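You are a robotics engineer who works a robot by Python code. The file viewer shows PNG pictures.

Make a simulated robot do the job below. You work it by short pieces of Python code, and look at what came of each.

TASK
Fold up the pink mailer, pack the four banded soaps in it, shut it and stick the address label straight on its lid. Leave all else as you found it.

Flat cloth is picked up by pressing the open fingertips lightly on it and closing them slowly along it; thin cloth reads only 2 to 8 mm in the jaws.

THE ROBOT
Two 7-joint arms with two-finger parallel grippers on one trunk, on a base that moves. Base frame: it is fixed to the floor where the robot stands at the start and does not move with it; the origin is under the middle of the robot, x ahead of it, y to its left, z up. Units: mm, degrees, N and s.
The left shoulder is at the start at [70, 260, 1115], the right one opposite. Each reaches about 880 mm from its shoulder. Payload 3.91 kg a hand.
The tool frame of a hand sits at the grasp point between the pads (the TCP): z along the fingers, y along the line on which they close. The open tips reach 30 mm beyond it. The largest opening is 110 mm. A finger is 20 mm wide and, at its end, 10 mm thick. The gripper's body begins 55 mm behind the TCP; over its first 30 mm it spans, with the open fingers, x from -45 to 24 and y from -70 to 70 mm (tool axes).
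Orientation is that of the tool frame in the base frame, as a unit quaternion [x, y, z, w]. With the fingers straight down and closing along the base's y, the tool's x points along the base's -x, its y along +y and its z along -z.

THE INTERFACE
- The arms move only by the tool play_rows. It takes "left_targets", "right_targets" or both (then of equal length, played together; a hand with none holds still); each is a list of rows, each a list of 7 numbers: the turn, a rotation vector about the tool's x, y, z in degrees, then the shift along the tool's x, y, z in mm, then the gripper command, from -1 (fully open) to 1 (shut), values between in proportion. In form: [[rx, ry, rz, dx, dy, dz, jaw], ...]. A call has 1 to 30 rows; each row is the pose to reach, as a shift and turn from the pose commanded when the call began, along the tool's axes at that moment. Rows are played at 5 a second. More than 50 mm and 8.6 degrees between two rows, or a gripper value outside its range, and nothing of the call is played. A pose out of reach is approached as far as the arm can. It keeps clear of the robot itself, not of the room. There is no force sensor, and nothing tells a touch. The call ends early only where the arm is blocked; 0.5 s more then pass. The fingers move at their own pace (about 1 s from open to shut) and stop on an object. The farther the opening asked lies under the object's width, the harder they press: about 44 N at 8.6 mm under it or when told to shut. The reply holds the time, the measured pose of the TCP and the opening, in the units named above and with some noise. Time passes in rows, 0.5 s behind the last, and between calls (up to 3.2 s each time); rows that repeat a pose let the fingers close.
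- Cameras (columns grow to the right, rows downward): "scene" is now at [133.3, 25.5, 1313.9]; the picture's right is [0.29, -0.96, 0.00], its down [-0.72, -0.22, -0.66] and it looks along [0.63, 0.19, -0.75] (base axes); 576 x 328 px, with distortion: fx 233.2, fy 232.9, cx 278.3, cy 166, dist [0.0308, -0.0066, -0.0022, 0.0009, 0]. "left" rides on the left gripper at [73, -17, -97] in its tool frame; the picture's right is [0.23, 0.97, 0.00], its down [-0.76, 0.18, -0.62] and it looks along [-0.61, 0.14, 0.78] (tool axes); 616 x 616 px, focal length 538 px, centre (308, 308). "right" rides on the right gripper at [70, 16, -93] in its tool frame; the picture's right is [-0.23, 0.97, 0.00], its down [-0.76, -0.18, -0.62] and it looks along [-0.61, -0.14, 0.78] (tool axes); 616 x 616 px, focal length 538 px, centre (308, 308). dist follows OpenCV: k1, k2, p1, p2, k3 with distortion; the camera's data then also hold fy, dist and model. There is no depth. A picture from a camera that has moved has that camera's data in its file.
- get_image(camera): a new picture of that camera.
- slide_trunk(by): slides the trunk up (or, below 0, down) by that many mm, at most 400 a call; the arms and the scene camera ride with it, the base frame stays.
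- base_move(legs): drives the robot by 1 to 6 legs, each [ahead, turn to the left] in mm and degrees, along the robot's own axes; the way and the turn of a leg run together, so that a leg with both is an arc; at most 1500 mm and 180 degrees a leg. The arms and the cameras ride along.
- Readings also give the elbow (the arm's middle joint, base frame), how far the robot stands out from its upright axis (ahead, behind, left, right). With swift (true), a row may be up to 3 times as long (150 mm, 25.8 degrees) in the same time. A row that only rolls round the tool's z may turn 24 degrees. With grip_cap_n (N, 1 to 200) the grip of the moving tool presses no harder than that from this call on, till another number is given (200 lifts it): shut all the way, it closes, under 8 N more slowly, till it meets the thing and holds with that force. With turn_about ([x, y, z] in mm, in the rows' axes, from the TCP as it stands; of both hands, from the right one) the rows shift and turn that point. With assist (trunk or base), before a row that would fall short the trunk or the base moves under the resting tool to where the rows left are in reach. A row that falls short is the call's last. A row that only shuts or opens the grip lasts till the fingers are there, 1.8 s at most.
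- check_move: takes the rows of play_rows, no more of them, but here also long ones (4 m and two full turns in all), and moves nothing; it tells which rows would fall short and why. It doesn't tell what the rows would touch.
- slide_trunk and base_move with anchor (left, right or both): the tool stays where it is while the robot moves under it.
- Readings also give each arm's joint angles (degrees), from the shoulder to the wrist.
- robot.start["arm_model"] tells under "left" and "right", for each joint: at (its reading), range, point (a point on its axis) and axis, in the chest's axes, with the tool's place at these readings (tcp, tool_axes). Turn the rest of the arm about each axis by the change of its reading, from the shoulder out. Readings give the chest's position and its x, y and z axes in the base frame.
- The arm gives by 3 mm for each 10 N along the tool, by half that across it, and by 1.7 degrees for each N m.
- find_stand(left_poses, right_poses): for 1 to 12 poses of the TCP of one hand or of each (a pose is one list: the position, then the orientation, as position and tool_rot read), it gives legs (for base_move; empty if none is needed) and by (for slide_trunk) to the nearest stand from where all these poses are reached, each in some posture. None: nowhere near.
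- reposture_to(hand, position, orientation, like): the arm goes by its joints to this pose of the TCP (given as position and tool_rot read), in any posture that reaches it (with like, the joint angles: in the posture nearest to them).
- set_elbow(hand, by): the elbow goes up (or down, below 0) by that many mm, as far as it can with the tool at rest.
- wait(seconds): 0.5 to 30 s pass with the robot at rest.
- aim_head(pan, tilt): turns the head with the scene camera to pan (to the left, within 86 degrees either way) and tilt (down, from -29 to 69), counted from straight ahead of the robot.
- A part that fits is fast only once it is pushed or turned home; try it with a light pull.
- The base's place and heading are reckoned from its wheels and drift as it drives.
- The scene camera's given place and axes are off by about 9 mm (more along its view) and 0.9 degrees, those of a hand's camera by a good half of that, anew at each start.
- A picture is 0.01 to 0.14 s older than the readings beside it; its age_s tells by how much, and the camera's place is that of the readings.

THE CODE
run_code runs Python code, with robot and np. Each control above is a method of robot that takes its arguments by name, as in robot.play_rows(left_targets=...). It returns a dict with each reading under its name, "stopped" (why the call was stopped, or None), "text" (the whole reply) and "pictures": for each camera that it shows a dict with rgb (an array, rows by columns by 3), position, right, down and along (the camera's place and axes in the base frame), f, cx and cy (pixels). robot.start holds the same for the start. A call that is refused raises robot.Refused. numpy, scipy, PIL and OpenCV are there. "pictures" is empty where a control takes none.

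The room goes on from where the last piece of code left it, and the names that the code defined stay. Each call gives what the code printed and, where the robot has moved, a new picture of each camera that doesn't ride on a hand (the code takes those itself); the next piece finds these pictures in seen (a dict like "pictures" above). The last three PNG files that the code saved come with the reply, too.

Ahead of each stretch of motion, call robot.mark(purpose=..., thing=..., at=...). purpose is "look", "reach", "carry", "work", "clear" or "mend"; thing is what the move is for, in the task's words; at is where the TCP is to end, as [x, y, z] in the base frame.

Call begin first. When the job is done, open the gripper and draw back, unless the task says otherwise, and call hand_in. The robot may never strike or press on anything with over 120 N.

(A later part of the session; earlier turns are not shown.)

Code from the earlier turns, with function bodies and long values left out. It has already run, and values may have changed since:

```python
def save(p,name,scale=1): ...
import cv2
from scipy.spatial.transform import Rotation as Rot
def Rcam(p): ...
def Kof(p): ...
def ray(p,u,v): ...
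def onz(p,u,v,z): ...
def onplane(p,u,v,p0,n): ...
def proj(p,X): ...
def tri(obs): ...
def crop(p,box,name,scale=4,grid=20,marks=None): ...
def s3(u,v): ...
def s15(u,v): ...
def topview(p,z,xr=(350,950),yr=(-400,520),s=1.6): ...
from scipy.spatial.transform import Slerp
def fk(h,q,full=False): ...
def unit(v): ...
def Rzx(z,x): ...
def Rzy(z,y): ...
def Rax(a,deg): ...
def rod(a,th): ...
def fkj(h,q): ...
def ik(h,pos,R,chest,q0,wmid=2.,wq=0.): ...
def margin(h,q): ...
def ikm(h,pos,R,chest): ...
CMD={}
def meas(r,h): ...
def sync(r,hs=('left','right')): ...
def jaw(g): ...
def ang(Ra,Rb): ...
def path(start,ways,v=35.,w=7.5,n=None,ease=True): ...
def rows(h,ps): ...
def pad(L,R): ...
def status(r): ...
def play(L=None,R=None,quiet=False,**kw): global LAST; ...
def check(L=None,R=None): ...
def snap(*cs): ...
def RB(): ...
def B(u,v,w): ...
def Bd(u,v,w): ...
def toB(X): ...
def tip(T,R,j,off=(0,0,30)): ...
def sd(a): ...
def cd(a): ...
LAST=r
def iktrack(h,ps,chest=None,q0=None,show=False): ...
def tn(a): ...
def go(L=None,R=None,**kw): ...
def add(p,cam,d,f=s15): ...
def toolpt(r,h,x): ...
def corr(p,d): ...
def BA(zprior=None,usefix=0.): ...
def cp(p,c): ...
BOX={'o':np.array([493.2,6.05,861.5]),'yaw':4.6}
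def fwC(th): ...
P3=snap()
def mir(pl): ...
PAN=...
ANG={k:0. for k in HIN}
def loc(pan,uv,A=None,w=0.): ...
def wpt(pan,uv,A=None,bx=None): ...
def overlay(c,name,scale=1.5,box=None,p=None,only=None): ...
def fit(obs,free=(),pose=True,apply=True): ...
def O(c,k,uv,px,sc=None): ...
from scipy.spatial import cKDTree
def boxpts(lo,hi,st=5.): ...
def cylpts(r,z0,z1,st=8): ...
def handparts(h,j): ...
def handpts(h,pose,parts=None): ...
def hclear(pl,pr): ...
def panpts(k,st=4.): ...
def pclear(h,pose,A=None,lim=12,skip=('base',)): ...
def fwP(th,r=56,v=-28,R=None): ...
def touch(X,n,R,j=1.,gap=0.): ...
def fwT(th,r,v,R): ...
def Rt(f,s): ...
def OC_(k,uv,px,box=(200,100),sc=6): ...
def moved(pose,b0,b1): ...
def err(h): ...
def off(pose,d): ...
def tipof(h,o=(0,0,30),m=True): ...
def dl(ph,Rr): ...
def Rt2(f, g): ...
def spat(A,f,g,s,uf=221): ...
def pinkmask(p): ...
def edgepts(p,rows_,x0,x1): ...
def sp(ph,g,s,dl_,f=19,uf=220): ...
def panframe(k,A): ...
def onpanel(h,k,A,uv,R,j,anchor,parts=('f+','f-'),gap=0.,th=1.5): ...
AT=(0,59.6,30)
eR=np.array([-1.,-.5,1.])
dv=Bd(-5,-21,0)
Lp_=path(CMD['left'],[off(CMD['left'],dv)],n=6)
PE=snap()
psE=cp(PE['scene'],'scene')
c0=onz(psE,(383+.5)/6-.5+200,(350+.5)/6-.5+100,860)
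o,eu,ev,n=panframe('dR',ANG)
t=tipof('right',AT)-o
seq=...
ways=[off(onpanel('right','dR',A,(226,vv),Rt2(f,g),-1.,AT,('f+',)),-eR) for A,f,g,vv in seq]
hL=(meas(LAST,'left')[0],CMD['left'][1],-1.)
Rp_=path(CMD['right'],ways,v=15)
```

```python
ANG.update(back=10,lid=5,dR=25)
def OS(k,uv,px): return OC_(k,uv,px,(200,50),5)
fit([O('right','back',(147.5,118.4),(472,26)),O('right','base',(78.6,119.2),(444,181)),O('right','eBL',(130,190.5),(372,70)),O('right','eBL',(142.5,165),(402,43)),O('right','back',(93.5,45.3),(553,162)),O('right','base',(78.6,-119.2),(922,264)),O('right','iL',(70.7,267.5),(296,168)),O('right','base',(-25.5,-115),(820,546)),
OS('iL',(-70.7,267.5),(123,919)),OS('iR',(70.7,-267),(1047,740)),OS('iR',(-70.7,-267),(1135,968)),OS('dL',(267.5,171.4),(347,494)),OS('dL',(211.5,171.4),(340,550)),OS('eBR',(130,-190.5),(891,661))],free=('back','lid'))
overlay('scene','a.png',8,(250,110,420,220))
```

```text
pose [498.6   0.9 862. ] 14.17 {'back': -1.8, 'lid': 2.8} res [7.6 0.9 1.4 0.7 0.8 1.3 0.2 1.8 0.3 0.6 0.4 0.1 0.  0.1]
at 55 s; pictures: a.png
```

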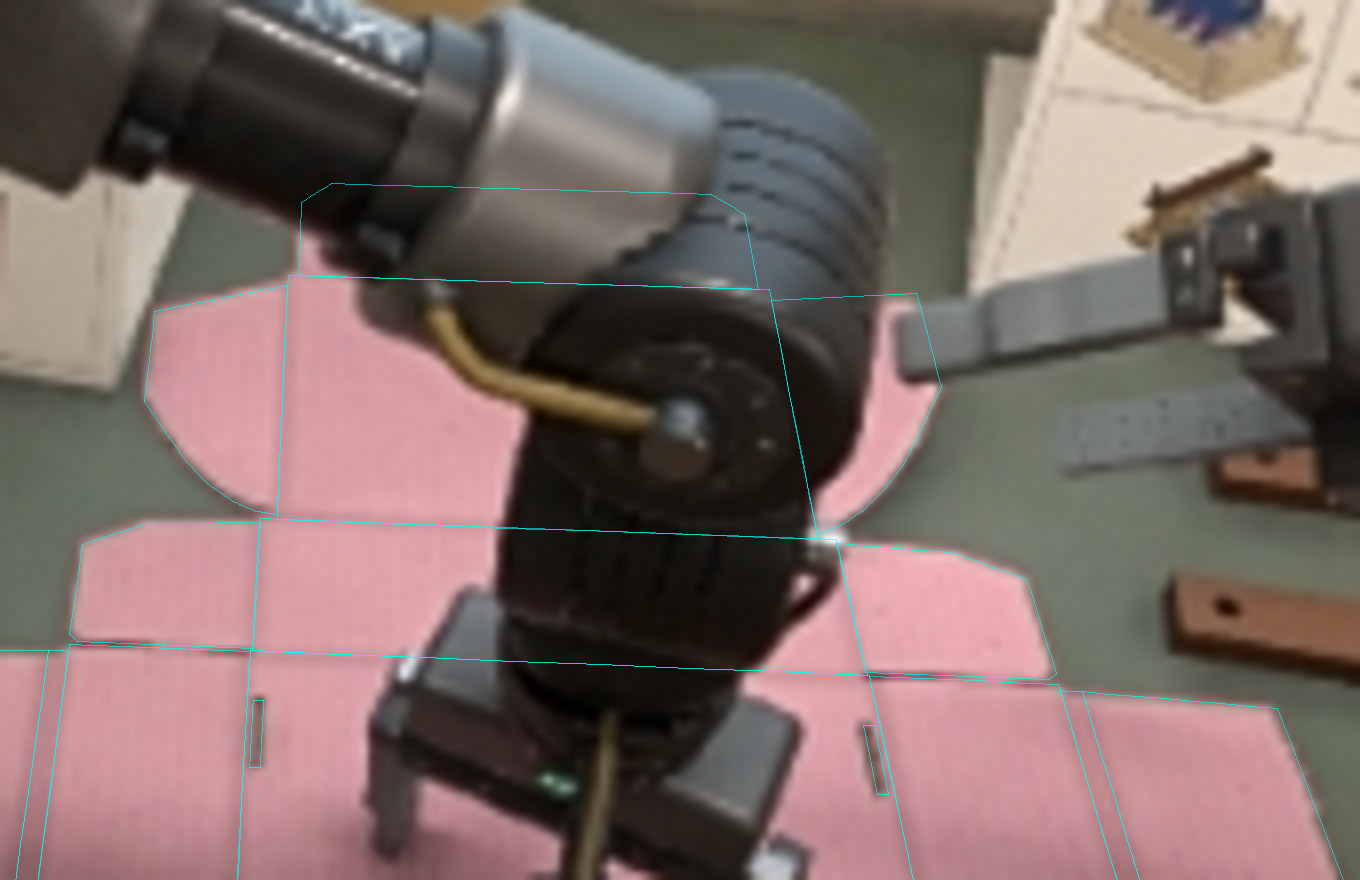

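```python
ANG.update(back=0,lid=1.5,dR=23)
def Rc(g,psi,s=-1):
    """camera on top; hand out on side s (-1 right, +1 left), leaning g from upright, swung psi towards the robot"""
    return RB()@Rax([0,0,1],s*psi)@Rax([1,0,0],-s*g)@Rzx([0,0,-1],[0,-s,0])
print(RB().T@Rc(57,25))
OBST={'bar1':boxpts((645,-480,860),(675,-198,880),6),'bar2':boxpts((738,-500,860),(770,-216,880),6),
 'slab':np.array([(836+.56*h,y,860+h) for h in range(0,265,8) for y in range(-545,-120,8)],float),
 'sheet':np.array([(666+.59*h-.08*(y-236),y+.05*h,860+h) for h in range(0,265,8) for y in range(234,640,8)],float)}
OT={k:cKDTree(v) for k,v in OBST.items()}
def oclear(h,pose,lim=25):
    out={}
    for a,va in handpts(h,pose).items():
        for k,t in OT.items():
            d=t.query(va,distance_upper_bound=lim)[0].min()
            if d<lim:out[a+'/'+k]=round(float(d),1)
    return out
T0=(0,0,30)
# holder
def Rhold(al,t,l=0): return Rax(Bd(1,0,0),-l)@Rax(Bd(0,-1,0),t)@Rzx([0,0,-1],[cd(al),sd(al),0])
for al,t,l in((170,12,0),(176,12,4),(165,12,0)):
    ph=touch(B(-50,-15,0),[0,0,1],Rhold(al,t,l));print(al,t,l,RB().T@ph[1][:,2],iktrack('left',[ph])[0][:3],pclear('left',ph,lim=15),[ (la,pclear('left',ph,{'back':162,'lid':la},lim=3,skip=('base','front'))) for la in(-50,-56,-62)])
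pre=tip(B(192,-185,16),Rc(56,27),1.);ins=tip(B(206,-134.5,7.8),Rc(56,27),1.)
seq=[({'dR':42,'back':12,'lid':5},60,26),({'dR':41,'back':26,'lid':12},66,22),({'dR':40,'back':43,'lid':20},74,14),({'dR':40,'back':62,'lid':28},80,6)]
ways=[pre,ins]+[onpanel('right','dR',A,(205,-134),Rc(g,ps_),1.,T0) for A,g,ps_ in seq]
As=[{},{'dR':43}]+[x[0] for x in seq]
ikr=iktrack('right',path(CMD['right'],[pre])[:-1]+ways)[-len(ways):]
for wv,A,q in zip(ways,As,ikr): print(toB(wv[0]+wv[1]@T0),q[0].round(0),q[1],pclear('right',wv,A),oclear('right',wv))
```

```text
[[ 0.2  0.9  0.4]
 [ 0.5 -0.4  0.8]
 [ 0.8  0.  -0.5]]
170 12 0 [ 0.2 -0.  -1. ] (array([ 79.6,  -6. , -99.7,  86.8, -83. , -19.5, 171. ]), 18.9, 3.3) {'f+/front': 13.4, 'f-/front': 7.2, 'body/front': 12.5} [(-50, {'body/lid': 0.6, 'body/tuck': 0.5, 'wrist/tuck': 1.2}), (-56, {'body/lid': 0.2, 'body/tuck': 1.1, 'wrist/tuck': 2.8}), (-62, {'body/lid': 1.1})]
176 12 4 [ 0.2 -0.1 -1. ] (array([ 74.3,  -1.4, -92.8,  88.2, -83. , -25.8, 171. ]), 28.1, 4.8) {'f+/front': 12.8, 'f-/front': 8.3, 'body/front': 10.9} [(-50, {'body/lid': 0.6, 'body/tuck': 1.5, 'wrist/tuck': 0.5}), (-56, {'body/lid': 0.5, 'body/tuck': 0.5}), (-62, {})]
165 12 0 [ 0.2 -0.  -1. ] (array([  81.1,   -6.7, -101.6,   89.6,  -83. ,  -19. ,  171. ]), 9.5, 1.7) {'f+/front': 13.8, 'f-/front': 6.5, 'body/front': 12.6} [(-50, {'body/lid': 0.4, 'body/tuck': 1.1, 'wrist/tuck': 1.0}), (-56, {'body/lid': 0.4, 'body/tuck': 0.9}), (-62, {'body/lid': 0.8, 'body/tuck': 1.3})]
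[ 192. -185.   16.] [  73.   17. -111.   31.  -14.   53. -118.] 0.0 {} {'body/bar1': 8.2, 'body/bar2': 8.2}
[ 206.  -134.5    7.8] [  72.   12. -111.   29.  -13.   50. -115.] 0.1 {'f+/dR': 2.5, 'f-/dR': 0.4} {'body/bar1': 18.6, 'body/bar2': 16.5}
[ 199.8 -138.4   34.9] [  74.   16. -107.   36.  -14.   49. -117.] 0.0 {'f+/dR': 6.8, 'f-/dR': 2.1} {}
[ 183.7 -138.5   68.3] [  74.   21. -104.   42.  -12.   53. -118.] 0.0 {'f+/dR': 8.5, 'f-/dR': 2.2} {}
[ 151.7 -137.8  100. ] [  74.   23. -104.   44.   -6.   64. -116.] 0.0 {'f+/dR': 9.7, 'f-/dR': 2.1} {}
[ 104.4 -135.5  118.3] [  73.   28. -104.   51.    0.   71. -114.] 0.0 {'f+/dR': 9.9, 'f-/dR': 2.1} {}
at 55 s; pictures: none, as the robot has not moved
```

```python
def Rstr(t,l=0): return RB()@Rax([1,0,0],-l)@Rax([0,-1,0],t)@Rzx([0,0,-1],[0,1,0])
print(RB().T@Rstr(15))
for t,v0,u0 in((15,-30,-42),(20,-30,-42),(15,-10,-42),(12,-30,-42)):
    R_=Rstr(t);ph=tip(B(u0,v0,0),R_,-1.,(0,55,30))
    print(t,v0,toB(ph[0]),iktrack('left',path(CMD['left'],[ph]))[-1],pclear('left',ph,lim=20),[(la,pclear('left',ph,{'back':163,'lid':la},lim=3,skip=('base','front'))) for la in(-35,-42,-49)])
```

```text
[[-0.   1.   0.3]
 [ 1.  -0.  -0. ]
 [ 0.   0.3 -1. ]]
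15 -30 [-102.9  -30.    14.7] (array([  89.7,  -18. , -118.3,   96.7,  -71.4,  -15.1,  129.7]), 0.0, 0.0, 4.974017676448032) {'body/front': 6.8} [(-35, {'body/lid': 0.9, 'body/tuck': 1.8, 'wrist/tuck': 1.4}), (-42, {'body/tuck': 2.4}), (-49, {})]
20 -30 [-103.9  -30.     9.4] (array([  88.9,  -20.9, -120.3,   96.9,  -74.1,  -19.3,  133.9]), 0.1, 0.0, 2.1349057360992454) {'f+/front': 18.8, 'body/front': 5.0} [(-35, {'body/tuck': 1.2, 'wrist/tuck': 1.2}), (-42, {}), (-49, {})]
15 -10 [-102.9  -10.    14.7] (array([  90.5,  -16.1, -119.4,  101.2,  -70.8,  -16.4,  131.9]), 0.0, 0.0, 6.9438828490202695) {'body/front': 6.8} [(-35, {'body/lid': 0.9, 'body/tuck': 1.8, 'wrist/tuck': 1.4}), (-42, {'body/tuck': 2.4}), (-49, {})]
12 -30 [-102.   -30.    17.9] (array([  90.1,  -16.4, -117.3,   96.3,  -70. ,  -12.4,  127.2]), 0.0, 0.0, 6.562064793065332) {'body/front': 8.5} [(-35, {'body/lid': 0.6, 'body/tuck': 1.5, 'wrist/tuck': 1.4}), (-42, {'body/lid': 1.2, 'body/tuck': 1.6, 'wrist/tuck': 1.4}), (-49, {})]
at 55 s; pictures: none, as the robot has not moved
```

```python
R_=Rstr(13);OH=(0,55,30)
pL=tipof('left');Rl=CMD['left'][1]
hv=tip(B(-42,-15,8),R_,-1.,OH);hold3=tip(B(-42,-15,-8),R_,-1.,OH)
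midR=Rot.from_matrix(Rl);midR=Slerp([0,1],Rot.from_matrix([Rl,R_]))([.12,.55]).as_matrix()
Lp_=path(CMD['left'],[tip(B(pL[0],pL[1],50),midR[0],-1.),tip(B(-62,8,100),midR[1],-1.),tip(B(-42,-15,75),R_,-1.,OH),hv],v=26,w=7)
Lp_+=path(Lp_[-1],[hold3],v=5.5,ease=False)
pre=off(tip(B(206,-190,14),Rc(50,30),1.),-eR)
Rp_=path(CMD['right'],[tip(B(160,-190,95),Slerp([0,1],Rot.from_matrix([CMD['right'][1],pre[1]]))(.6).as_matrix(),.7),pre],v=22,w=6)
print(len(Lp_),len(Rp_));L2,R2=pad(Lp_,Rp_)
for i,(a,b) in enumerate(zip(L2,R2)): print(i,hclear(a,b)[0],pclear('left',a,lim=8),pclear('right',b),oclear('right',b,15))
c=check(Lp_,Rp_)
```

```text
19 14
0 50.9 {} {} {}
1 67.9 {} {} {}
2 93.1 {} {} {}
3 113.7 {} {} {}
4 138.8 {'f-/front': 4.2} {} {}
5 167.9 {} {} {}
6 194.5 {} {} {}
7 209.8 {} {} {}
8 209.9 {} {} {}
9 211.3 {} {} {}
10 215.0 {} {} {}
11 220.4 {} {} {}
12 224.1 {} {} {}
13 221.4 {} {} {}
14 218.1 {} {} {}
15 217.5 {} {} {}
16 217.4 {} {} {}
17 217.4 {'body/front': 5.5} {} {}
18 217.5 {'body/front': 0.8} {} {}
every row is in reach
at 55 s; pictures: scene
```

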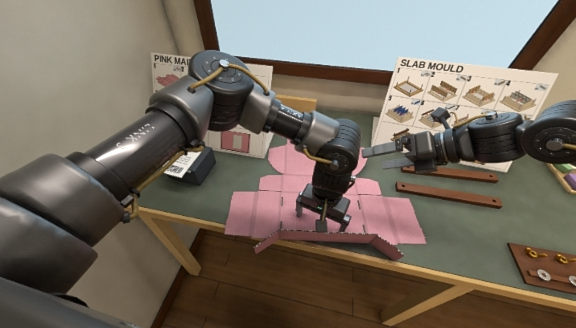

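```python
Lp_=path(CMD['left'],[tip(B(pL[0],pL[1],68),midR[0],-1.),tip(B(-62,8,104),midR[1],-1.),tip(B(-42,-15,75),R_,-1.,OH),hv],v=26,w=7)
Lp_+=path(Lp_[-1],[hold3],v=5.5,ease=False)
print([pclear('left',a,lim=10) for a in Lp_[:9]])
robot.mark(purpose='mend',thing='pink mailer base and lid flap, new hold',at=pre[0].tolist())
go(Lp_,Rp_)
print(tipof('left',OH),tipof('right'))
PG=snap();overlay('right','b.png');overlay('scene','a.png',5,(200,50,460,290));overlay('left','c.png')
```

```text
[{}, {}, {}, {}, {}, {}, {}, {}, {}]
every row is in reach
left at [403.8 -40.2 877.2] err [ 0.8 -1.5  6.3] aerr 2.6 gap 110.1 q [  90.  -17. -120.  100.  -71.  -17.  132.]
right at [ 738.3 -154.5  894.6] err [-1.2  0.   0.3] aerr 0.2 gap 0.0 q [  76.   14. -117.   29.  -12.   50. -111.]
chest [-2.1, 0.1, 1268.3] t 59.1 stopped None
[-40.9 -16.2   1. ] [ 205.8 -189.4   13.3]
at 59 s; pictures: scene, b.png, a.png, c.png
```

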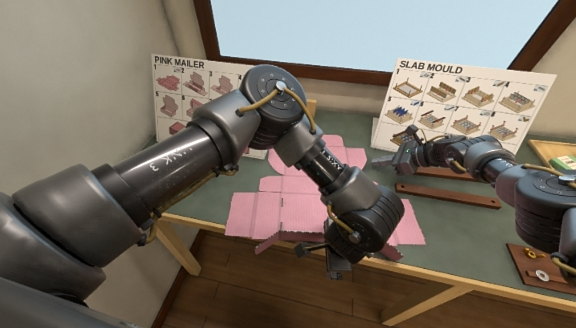

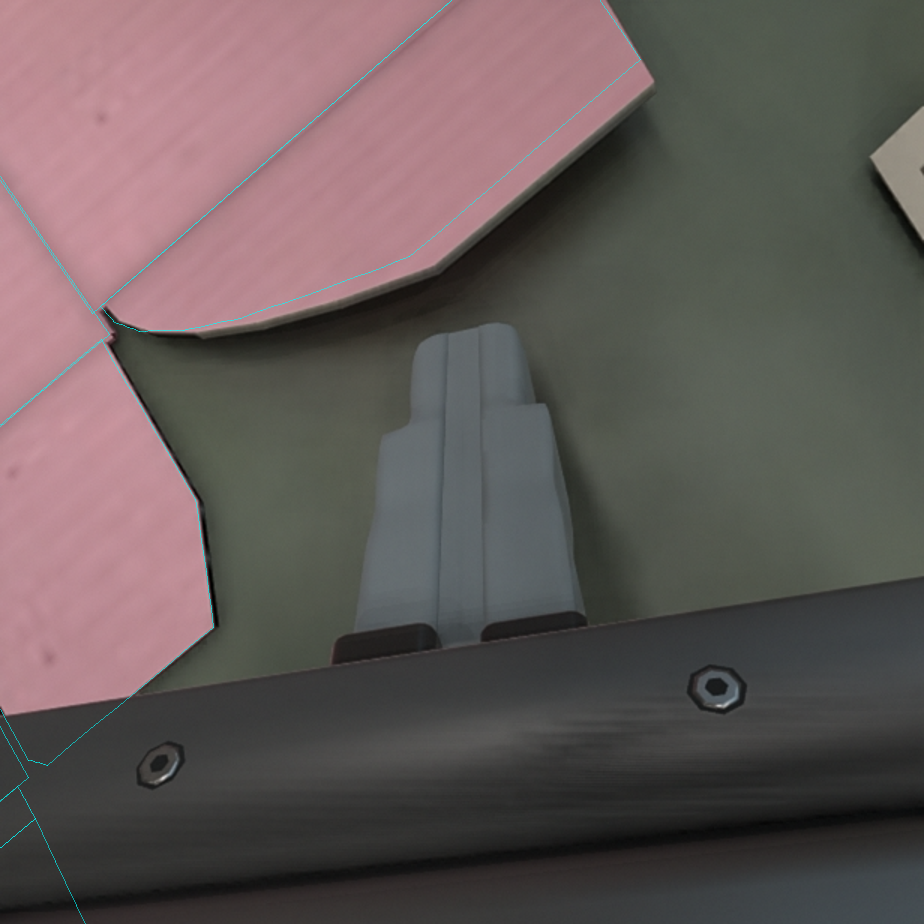

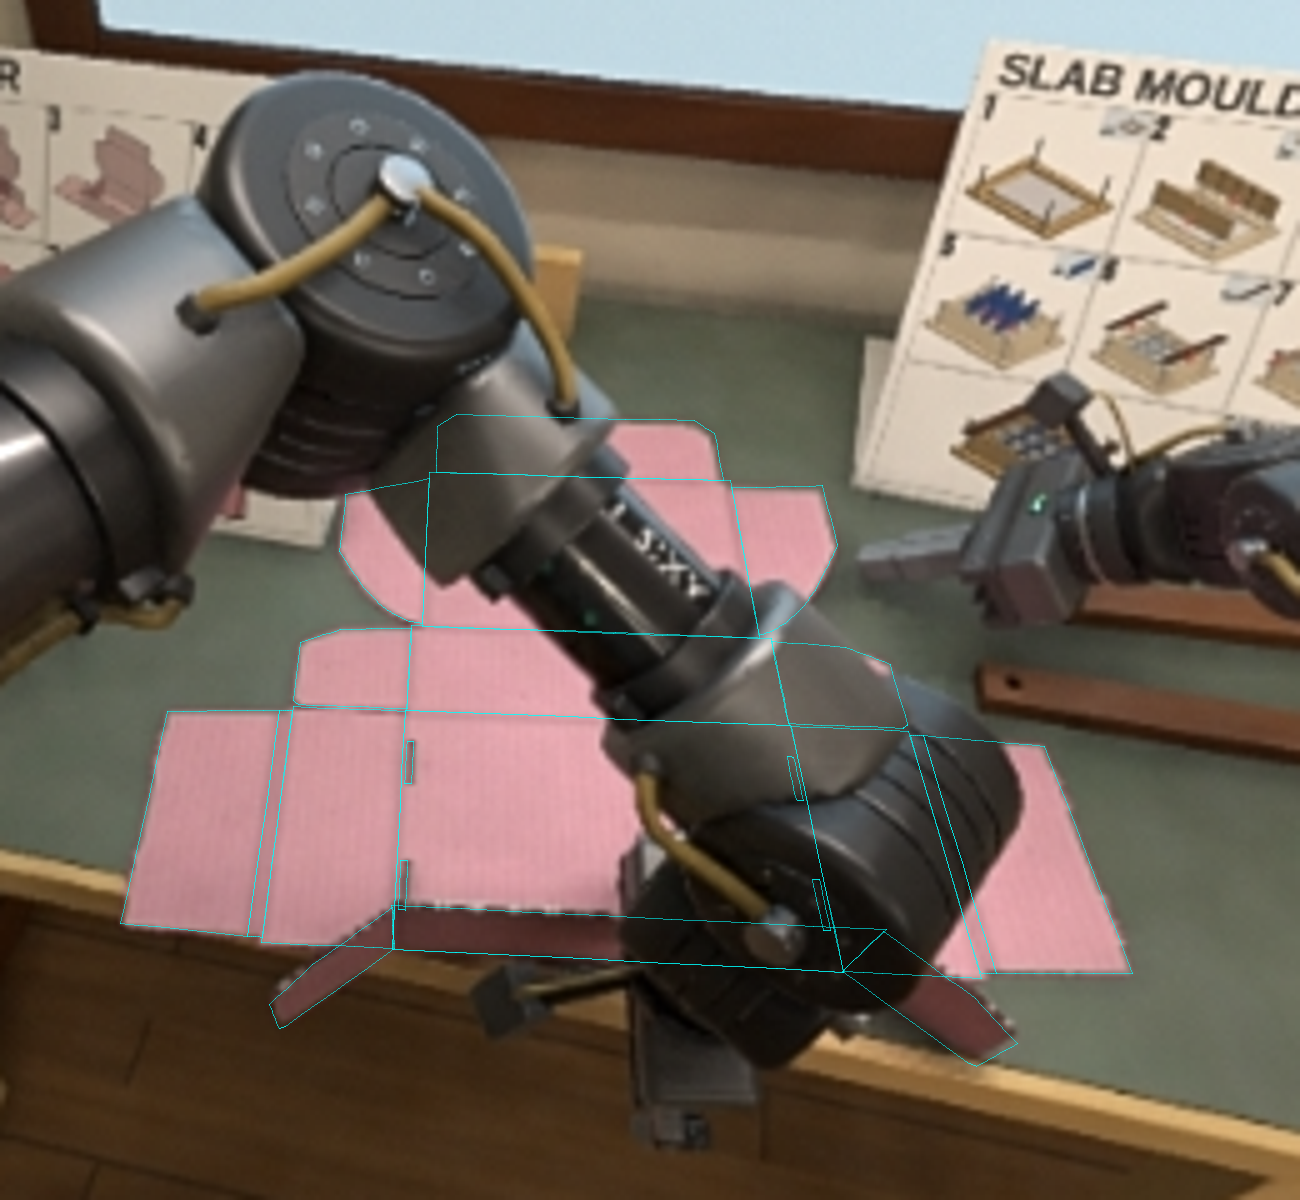

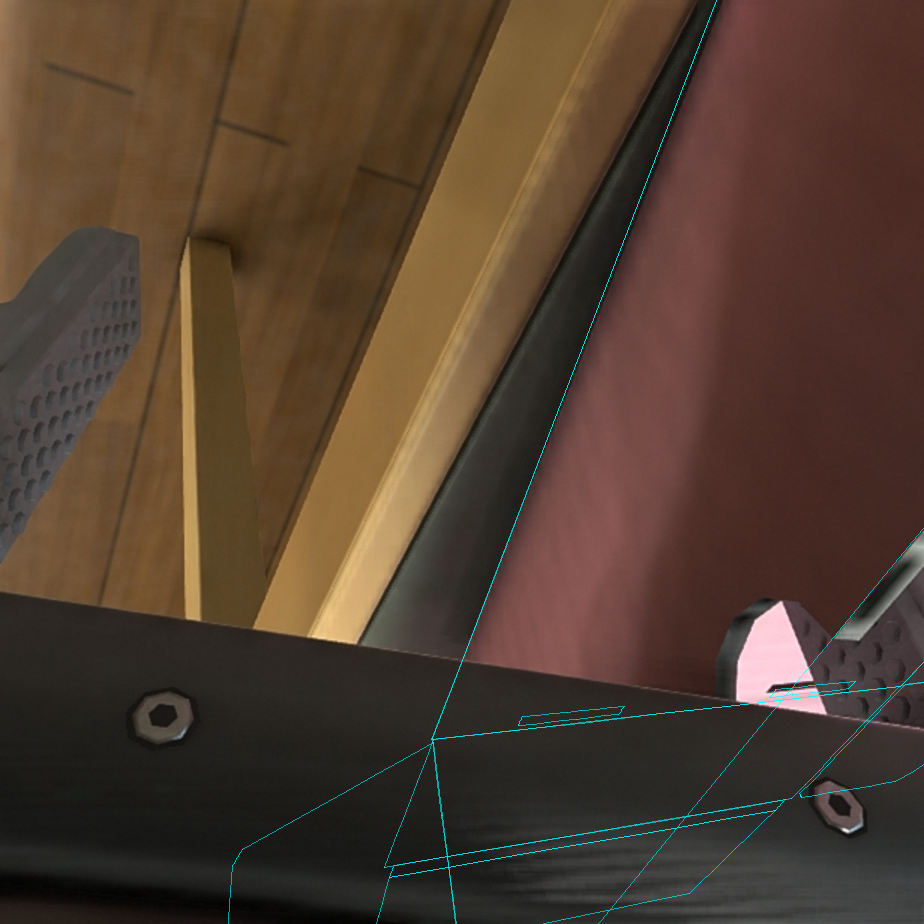

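```python
prg=cp(PG['right'],'right')
fit([O('right','dR',(266,-171.4),(654,82)),O('right','dR',(150,-111),(105,307)),O('right','dR',(211,-171.4),(437,265)),O('right','lid',(175,-68.9),(101,118)),O('right','eBR',(145.5,-118),(108,342)),O('right','eBR',(142.2,-165),(199,501)),O('right','eBR',(129.5,-190),(214,626)),OS('iL',(-70.7,267.5),(120,922)),OS('iL',(70.7,267.5),(167,711)),OS('iR',(70.7,-267),(1044,745)),OS('iR',(-70.7,-267),(1132,973))],free=('dR','lid'))
def forced(pose,h='right'):
    X=np.vstack(list(handpts(h,pose,('f+','f-')).values()));X=(X-BOX['o'])@RB()
    l=np.hypot(X[:,1]+111,X[:,2]+1);ph=np.degrees(np.arctan2(X[:,2]+1,-(X[:,1]+111)));pl=np.array(PAN['dL'],np.float32)
    ins=np.array([cv2.pointPolygonTest(pl,(float(a),float(b+111)),False)>=0 for a,b in zip(X[:,0],l)])
    if not ins.any():return None
    i=np.argmax(np.where(ins,ph,-99));Y=CMD_R(pose,X[i]);return round(float(ph[i]),1),round(float(l[i]),1),Y
def CMD_R(pose,Xb): return (pose[1].T@(B(*Xb)-pose[0])).round(1)
for T,g,ps_ in(((222,-176,6),42,30),((222,-171,6),42,30),((222,-168,8),44,30),((221,-162,15),48,30),((220,-153,20),53,29),((216,-144,16),55,28),((210,-135,10),56,27)):
    wv=tip(B(*T),Rc(g,ps_),1.);X=np.vstack(list(handpts('right',wv,('f+','f-')).values()));print(T,forced(wv),'low',(X[:,2].min()-862).round(1),oclear('right',wv),iktrack('right',[wv])[0][:2])
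```

```text
pose [500.6   0.9 862. ] 13.9 {'dR': 21.7, 'lid': -0.4} res [3.3 1.9 7.5 4.3 2.2 1.6 2.  1.1 1.1 0.2 0.7]
(222, -176, 6) (17.1, 59.1, array([ 10., -10.,  25.])) low -0.7 {'body/bar1': 23.8, 'body/bar2': 21.3} (array([  74.5,    4.2, -133. ,   14. ,   -3.3,   56.6,  -95.3]), 1.0)
(222, -171, 6) (22.4, 60.4, array([ 10. , -10. ,  17.5])) low -0.7 {'body/bar2': 22.0} (array([  75.1,    4.3, -131.9,   15.7,   -5.2,   55.3,  -97. ]), 0.6)
(222, -168, 8) (25.1, 58.8, array([ 10. , -10. ,  17.5])) low 1.1 {'body/bar2': 21.4} (array([  75.1,    5.3, -128.5,   17.4,   -6.8,   54.3,  -99.9]), 0.4)
(221, -162, 15) (33.4, 57.8, array([ 10. , -10. ,  17.5])) low 7.6 {'body/bar2': 23.0} (array([  75.4,    8. , -120.9,   22.4,  -11.3,   51.5, -106.6]), 0.2)
(220, -153, 20) (42.3, 43.1, array([ 10., -10.,  30.])) low 12.0 {'body/bar2': 24.3} (array([  73.8,    9.1, -116.9,   22.8,   -8.8,   52.8, -108. ]), 0.1)
(216, -144, 16) (47.3, 34.3, array([ 10., -10.,  30.])) low 7.8 {'body/bar1': 24.9, 'body/bar2': 21.8} (array([  72.6,    9.2, -115.3,   23.1,   -7.7,   53.2, -109.1]), 0.1)
(210, -135, 10) (53.1, 24.1, array([ 10., -10.,  30.])) low 1.7 {'body/bar1': 20.9, 'body/bar2': 18.5} (array([  71.8,    9.6, -113.8,   24.9,   -8.3,   52.5, -111.2]), 0.1)
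at 59 s; pictures: none, as the robot has not moved
```

```python
for k,b in(('root near',(105,307)),('dot',(101,118)),('ear root',(108,342)),('ear',(199,501)),('ear2',(214,626)),('crease',(300,135)),('crease2',(452,3))): print(k,toB(onz(prg,*s15(*b),862)))
for w in(0,5,10,14,18,22):
    a,b=[toB(onz(prg,*s15(*x),862+w)) for x in((654,82),(437,265))];print(w,a,b,round(a[0]-b[0],1))
crop(PG['right'],(220,20,460,260),'a.png',5,10)
```

```text
root near [ 149.3 -110.8    0. ]
dot [176.  -67.6   0. ]
ear root [ 145.2 -118.8    0. ]
ear [ 141.7 -164.9    0. ]
ear2 [ 129.1 -189.4    0. ]
crease [ 211.1 -108.9    0. ]
crease2 [ 258.4 -107.9    0. ]
0 [ 277.5 -156.8    0. ] [ 215.4 -157.5    0. ] 62.1
5 [ 275.  -159.3    5. ] [ 214.8 -160.     5. ] 60.2
10 [ 272.6 -161.9   10. ] [ 214.3 -162.5   10. ] 58.3
14 [ 270.6 -163.9   14. ] [ 213.8 -164.5   14. ] 56.8
18 [ 268.6 -165.9   18. ] [ 213.3 -166.5   18. ] 55.3
22 [ 266.6 -167.9   22. ] [ 212.9 -168.5   22. ] 53.7
at 59 s; pictures: a.png
```

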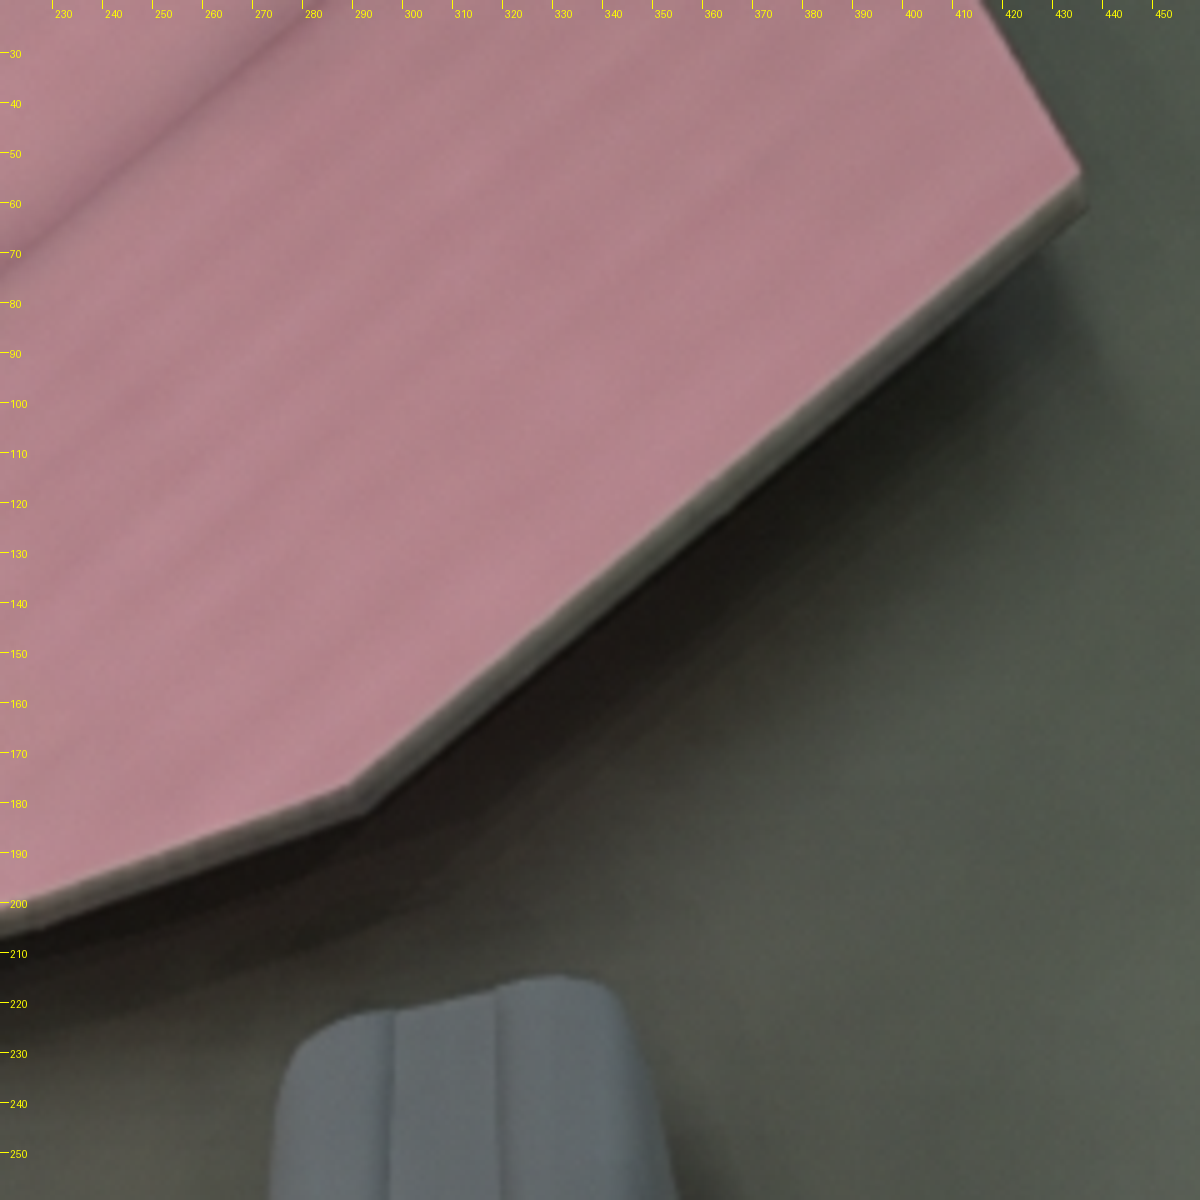

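```python
ANG.update(lid=0,back=0,dR=21);eR=np.array([-1.,0.,.6])
ins=[tip(B(*T),Rc(g,ps_),1.) for T,g,ps_ in(((211,-177,6.8),48,30),((212,-168,7.8),49,30),((212,-160,12),52,30),((211,-149,14),55,29),((208,-138,11),56,28))]
for wv in ins: print(forced(wv),oclear('right',wv,18))
o,eu,ev,n=panframe('dR',{**ANG,'dR':49});t=toB(ins[-1][0]+ins[-1][1]@T0)-o;print('anchor',t@eu,t@ev,t@n);an=(t@eu,t@ev)
seq=[({'dR':48,'back':12,'lid':4},60,26),({'dR':47,'back':28,'lid':12},66,22),({'dR':47,'back':45,'lid':21},74,14),({'dR':47,'back':62,'lid':29},80,6)]
lift=[onpanel('right','dR',A,an,Rc(g,ps_),1.,T0) for A,g,ps_ in seq]
for wv,x in zip(lift,seq): print(toB(wv[0]+wv[1]@T0),pclear('right',wv,x[0]),oclear('right',wv))
Rp_=path(CMD['right'],[off(w_,-eR) for w_ in ins],v=7,w=3)
Rp_+=path(Rp_[-1],[off(w_,-eR) for w_ in lift[:2]],v=12,w=4)
robot.mark(purpose='work',thing='pink mailer back wall and lid',at=Rp_[-1][0].tolist())
go(None,Rp_)
ANG.update(seq[1][0]);PH=snap();overlay('right','b.png');overlay('scene','a.png',5,(200,50,460,290))
```

```text
None {'body/bar1': 12.5, 'body/bar2': 12.3}
(22.5, 55.5, array([ 10. , -10. ,  22.5])) {'body/bar1': 15.2, 'body/bar2': 11.7}
(30.7, 52.9, array([ 10., -10.,  20.])) {'body/bar2': 13.0}
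(39.5, 36.5, array([ 10., -10.,  30.])) {'body/bar2': 15.8}
(49.4, 26.7, array([ 10., -10.,  30.])) {'body/bar2': 16.7}
anchor 208.00000000000003 -137.0153991651941 -13.16050934711821
[ 201.6 -139.5   40. ] {'f+/dR': 6.6, 'f-/dR': 2.5} {}
[ 180.2 -139.8   77.9] {'f+/dR': 8.4, 'f-/dR': 2.7} {}
[ 143.  -138.6  108. ] {'f+/dR': 9.5, 'f-/dR': 2.0} {}
[  97.7 -136.1  121.1] {'f+/dR': 9.0, 'f-/dR': 2.0} {}
every row is in reach
left at [404.  -40.3 877.7] err [ 1.  -1.6  6.8] aerr 2.7 gap 110.1 q [  90.  -17. -119.  101.  -71.  -17.  133.]
right at [ 705.1 -118.3  953.5] err [-1.1  0.4  2. ] aerr 0.2 gap 0.0 q [  76.   23. -108.   47.   -6.   51. -112.]
chest [-1.0, 0.5, 1264.3] t 63.0 stopped None
at 63 s; pictures: scene, b.png, a.png
```

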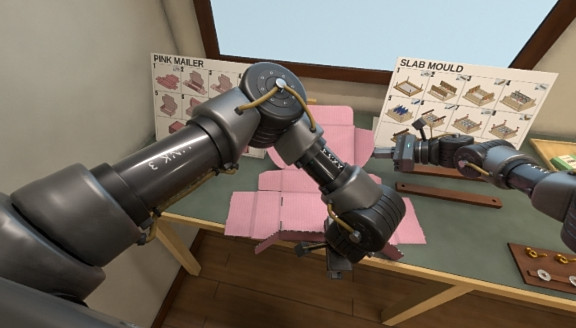

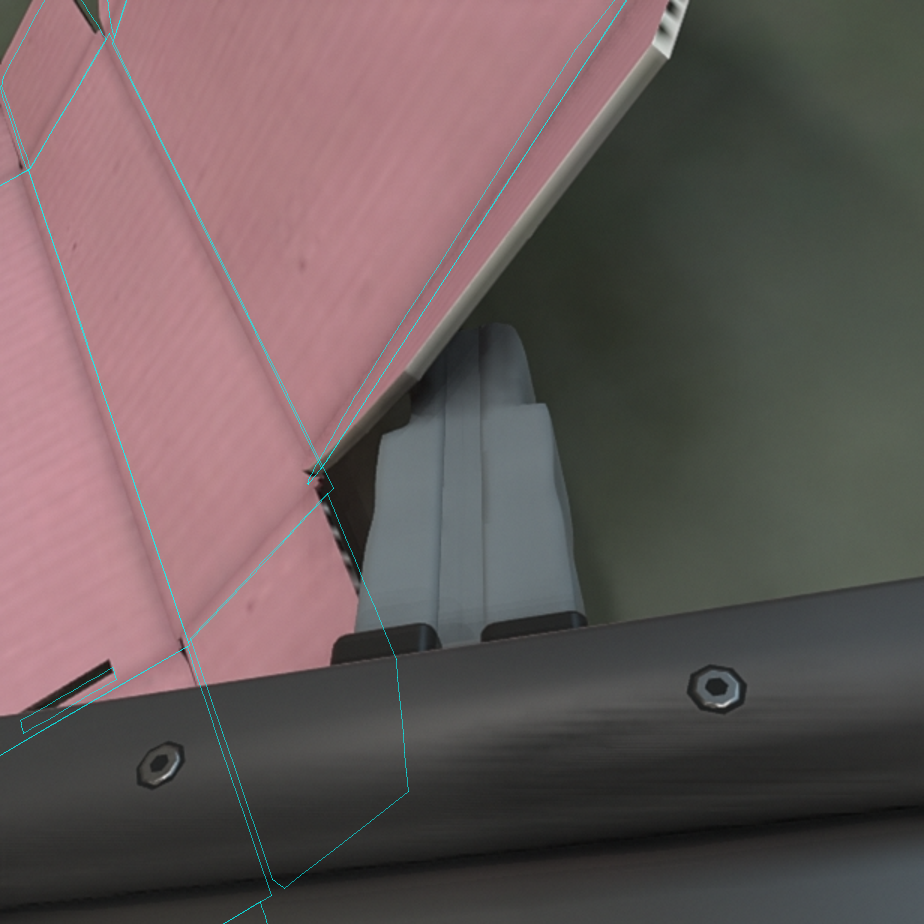

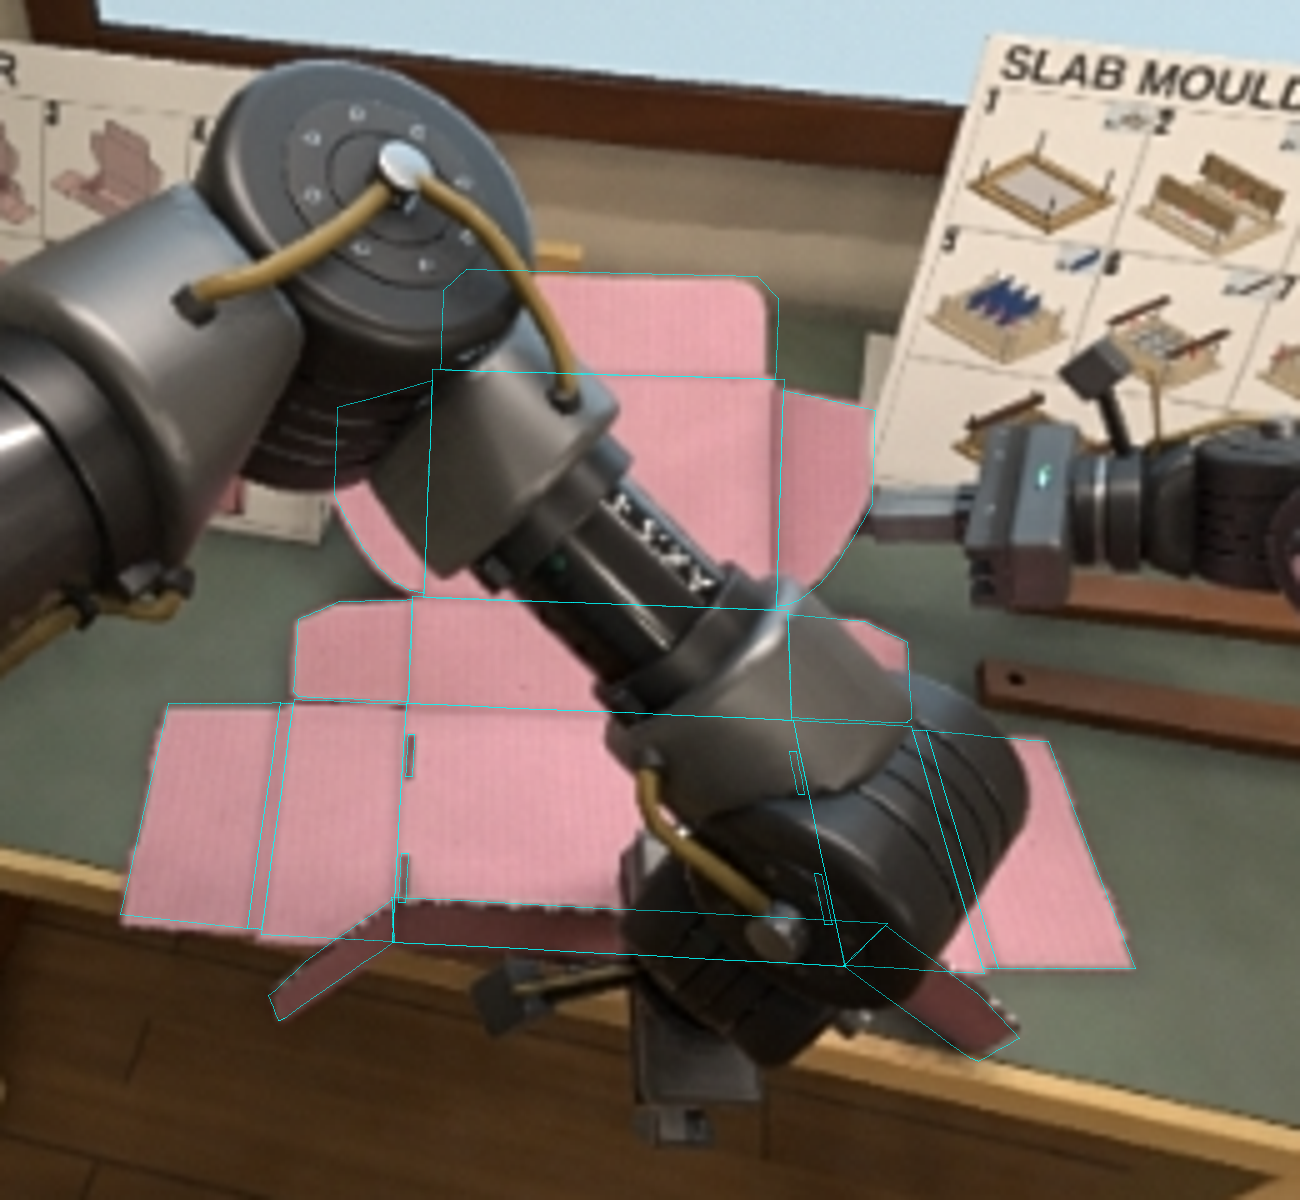

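```python
fit([O('right','dR',(266,-171.4),(652,42)),O('right','dR',(150,-111),(305,471)),O('right','dR',(211,-171.4),(406,371)),O('right','lid',(175,-68.9),(301,266)),O('right','eBR',(145.5,-118),(318,487)),O('right','base',(78.6,-119.2),(181,640)),O('right','base',(78.6,119.2),(21,163)),O('right','back',(147.5,118.4),(98,33)),OS('iL',(-70.7,267.5),(121,924)),OS('iL',(70.7,267.5),(166,708)),OS('iR',(70.7,-267),(1046,744)),OS('iR',(-70.7,-267),(1132,970)),OS('tuck',(294,-111),(777,381))],free=('dR','lid','back'))
o,eu,ev,n=panframe('dR',ANG);t=tipof('right')-o;print('anchor now',t@eu,t@ev,t@n);an=(t@eu,t@ev)
seq=[({'dR':42,'back':45,'lid':21},74,14),({'dR':45,'back':63,'lid':30},80,6),({'dR':36,'back':46,'lid':22},75,13),({'dR':26,'back':28,'lid':13},68,20)]
ways=[onpanel('right','dR',A,an,Rc(g,ps_),1.,T0) for A,g,ps_ in seq]
ways.append(tip(B(186,-140,50),Rc(68,21),1.))
hL=(*meas(LAST,'left'),-1.)
for wv,x in zip(ways,seq+[({'dR':23,'back':26,'lid':12},)]): print(toB(wv[0]+wv[1]@T0),pclear('right',wv,x[0]),oclear('right',wv),pclear('left',hL,x[0]))
Rp_=path(CMD['right'],[off(w_,-eR) for w_ in ways[:2]],v=14,w=5)
Rp_+=path(Rp_[-1],[off(w_,-eR) for w_ in ways[2:]],v=16,w=5)
robot.mark(purpose='work',thing='pink mailer back wall and lid',at=Rp_[-1][0].tolist())
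go(None,Rp_)
ANG.update({'dR':23,'back':26,'lid':12});PI=snap();overlay('right','b.png');overlay('scene','a.png',5,(200,50,460,290))
```

```text
pose [499.3   1.  862. ] 14.55 {'dR': 44.3, 'lid': 2.7, 'back': 30.8} res [ 9.7 13.   1.   5.9  2.3  4.3  5.1  3.9  0.4  0.2  1.3  1.   1.1]
anchor now 206.84958436497462 -142.57726556101568 -11.985569751927642
[ 141.6 -143.8  107.3] {'f+/dR': 9.9, 'f-/dR': 2.5} {} {'body/front': 7.9}
[  91.5 -140.4  119.9] {'f+/dR': 9.5, 'f-/dR': 1.7} {} {'body/front': 7.9}
[ 142.1 -144.8  107.3] {'f+/dR': 10.4, 'f-/dR': 2.7} {} {'body/front': 7.9}
[ 187.3 -148.4   67.7] {'f+/dR': 11.8, 'f-/dR': 1.5} {} {'body/front': 7.9}
[ 186. -140.   50.] {'f+/dR': 11.3, 'f-/dR': 1.9} {} {'body/front': 7.9}
every row is in reach
left at [404.  -40.3 877.3] err [ 1.  -1.6  6.4] aerr 2.6 gap 110.1 q [  90.  -17. -119.  100.  -71.  -16.  133.]
right at [ 710.9 -114.9  924. ] err [-1.4  0.5  1.4] aerr 0.2 gap 0.0 q [  71.   16. -108.   32.   -2.   61. -112.]
chest [-1.3, 0.6, 1264.3] t 67.5 stopped None
at 67 s; pictures: scene, b.png, a.png
```

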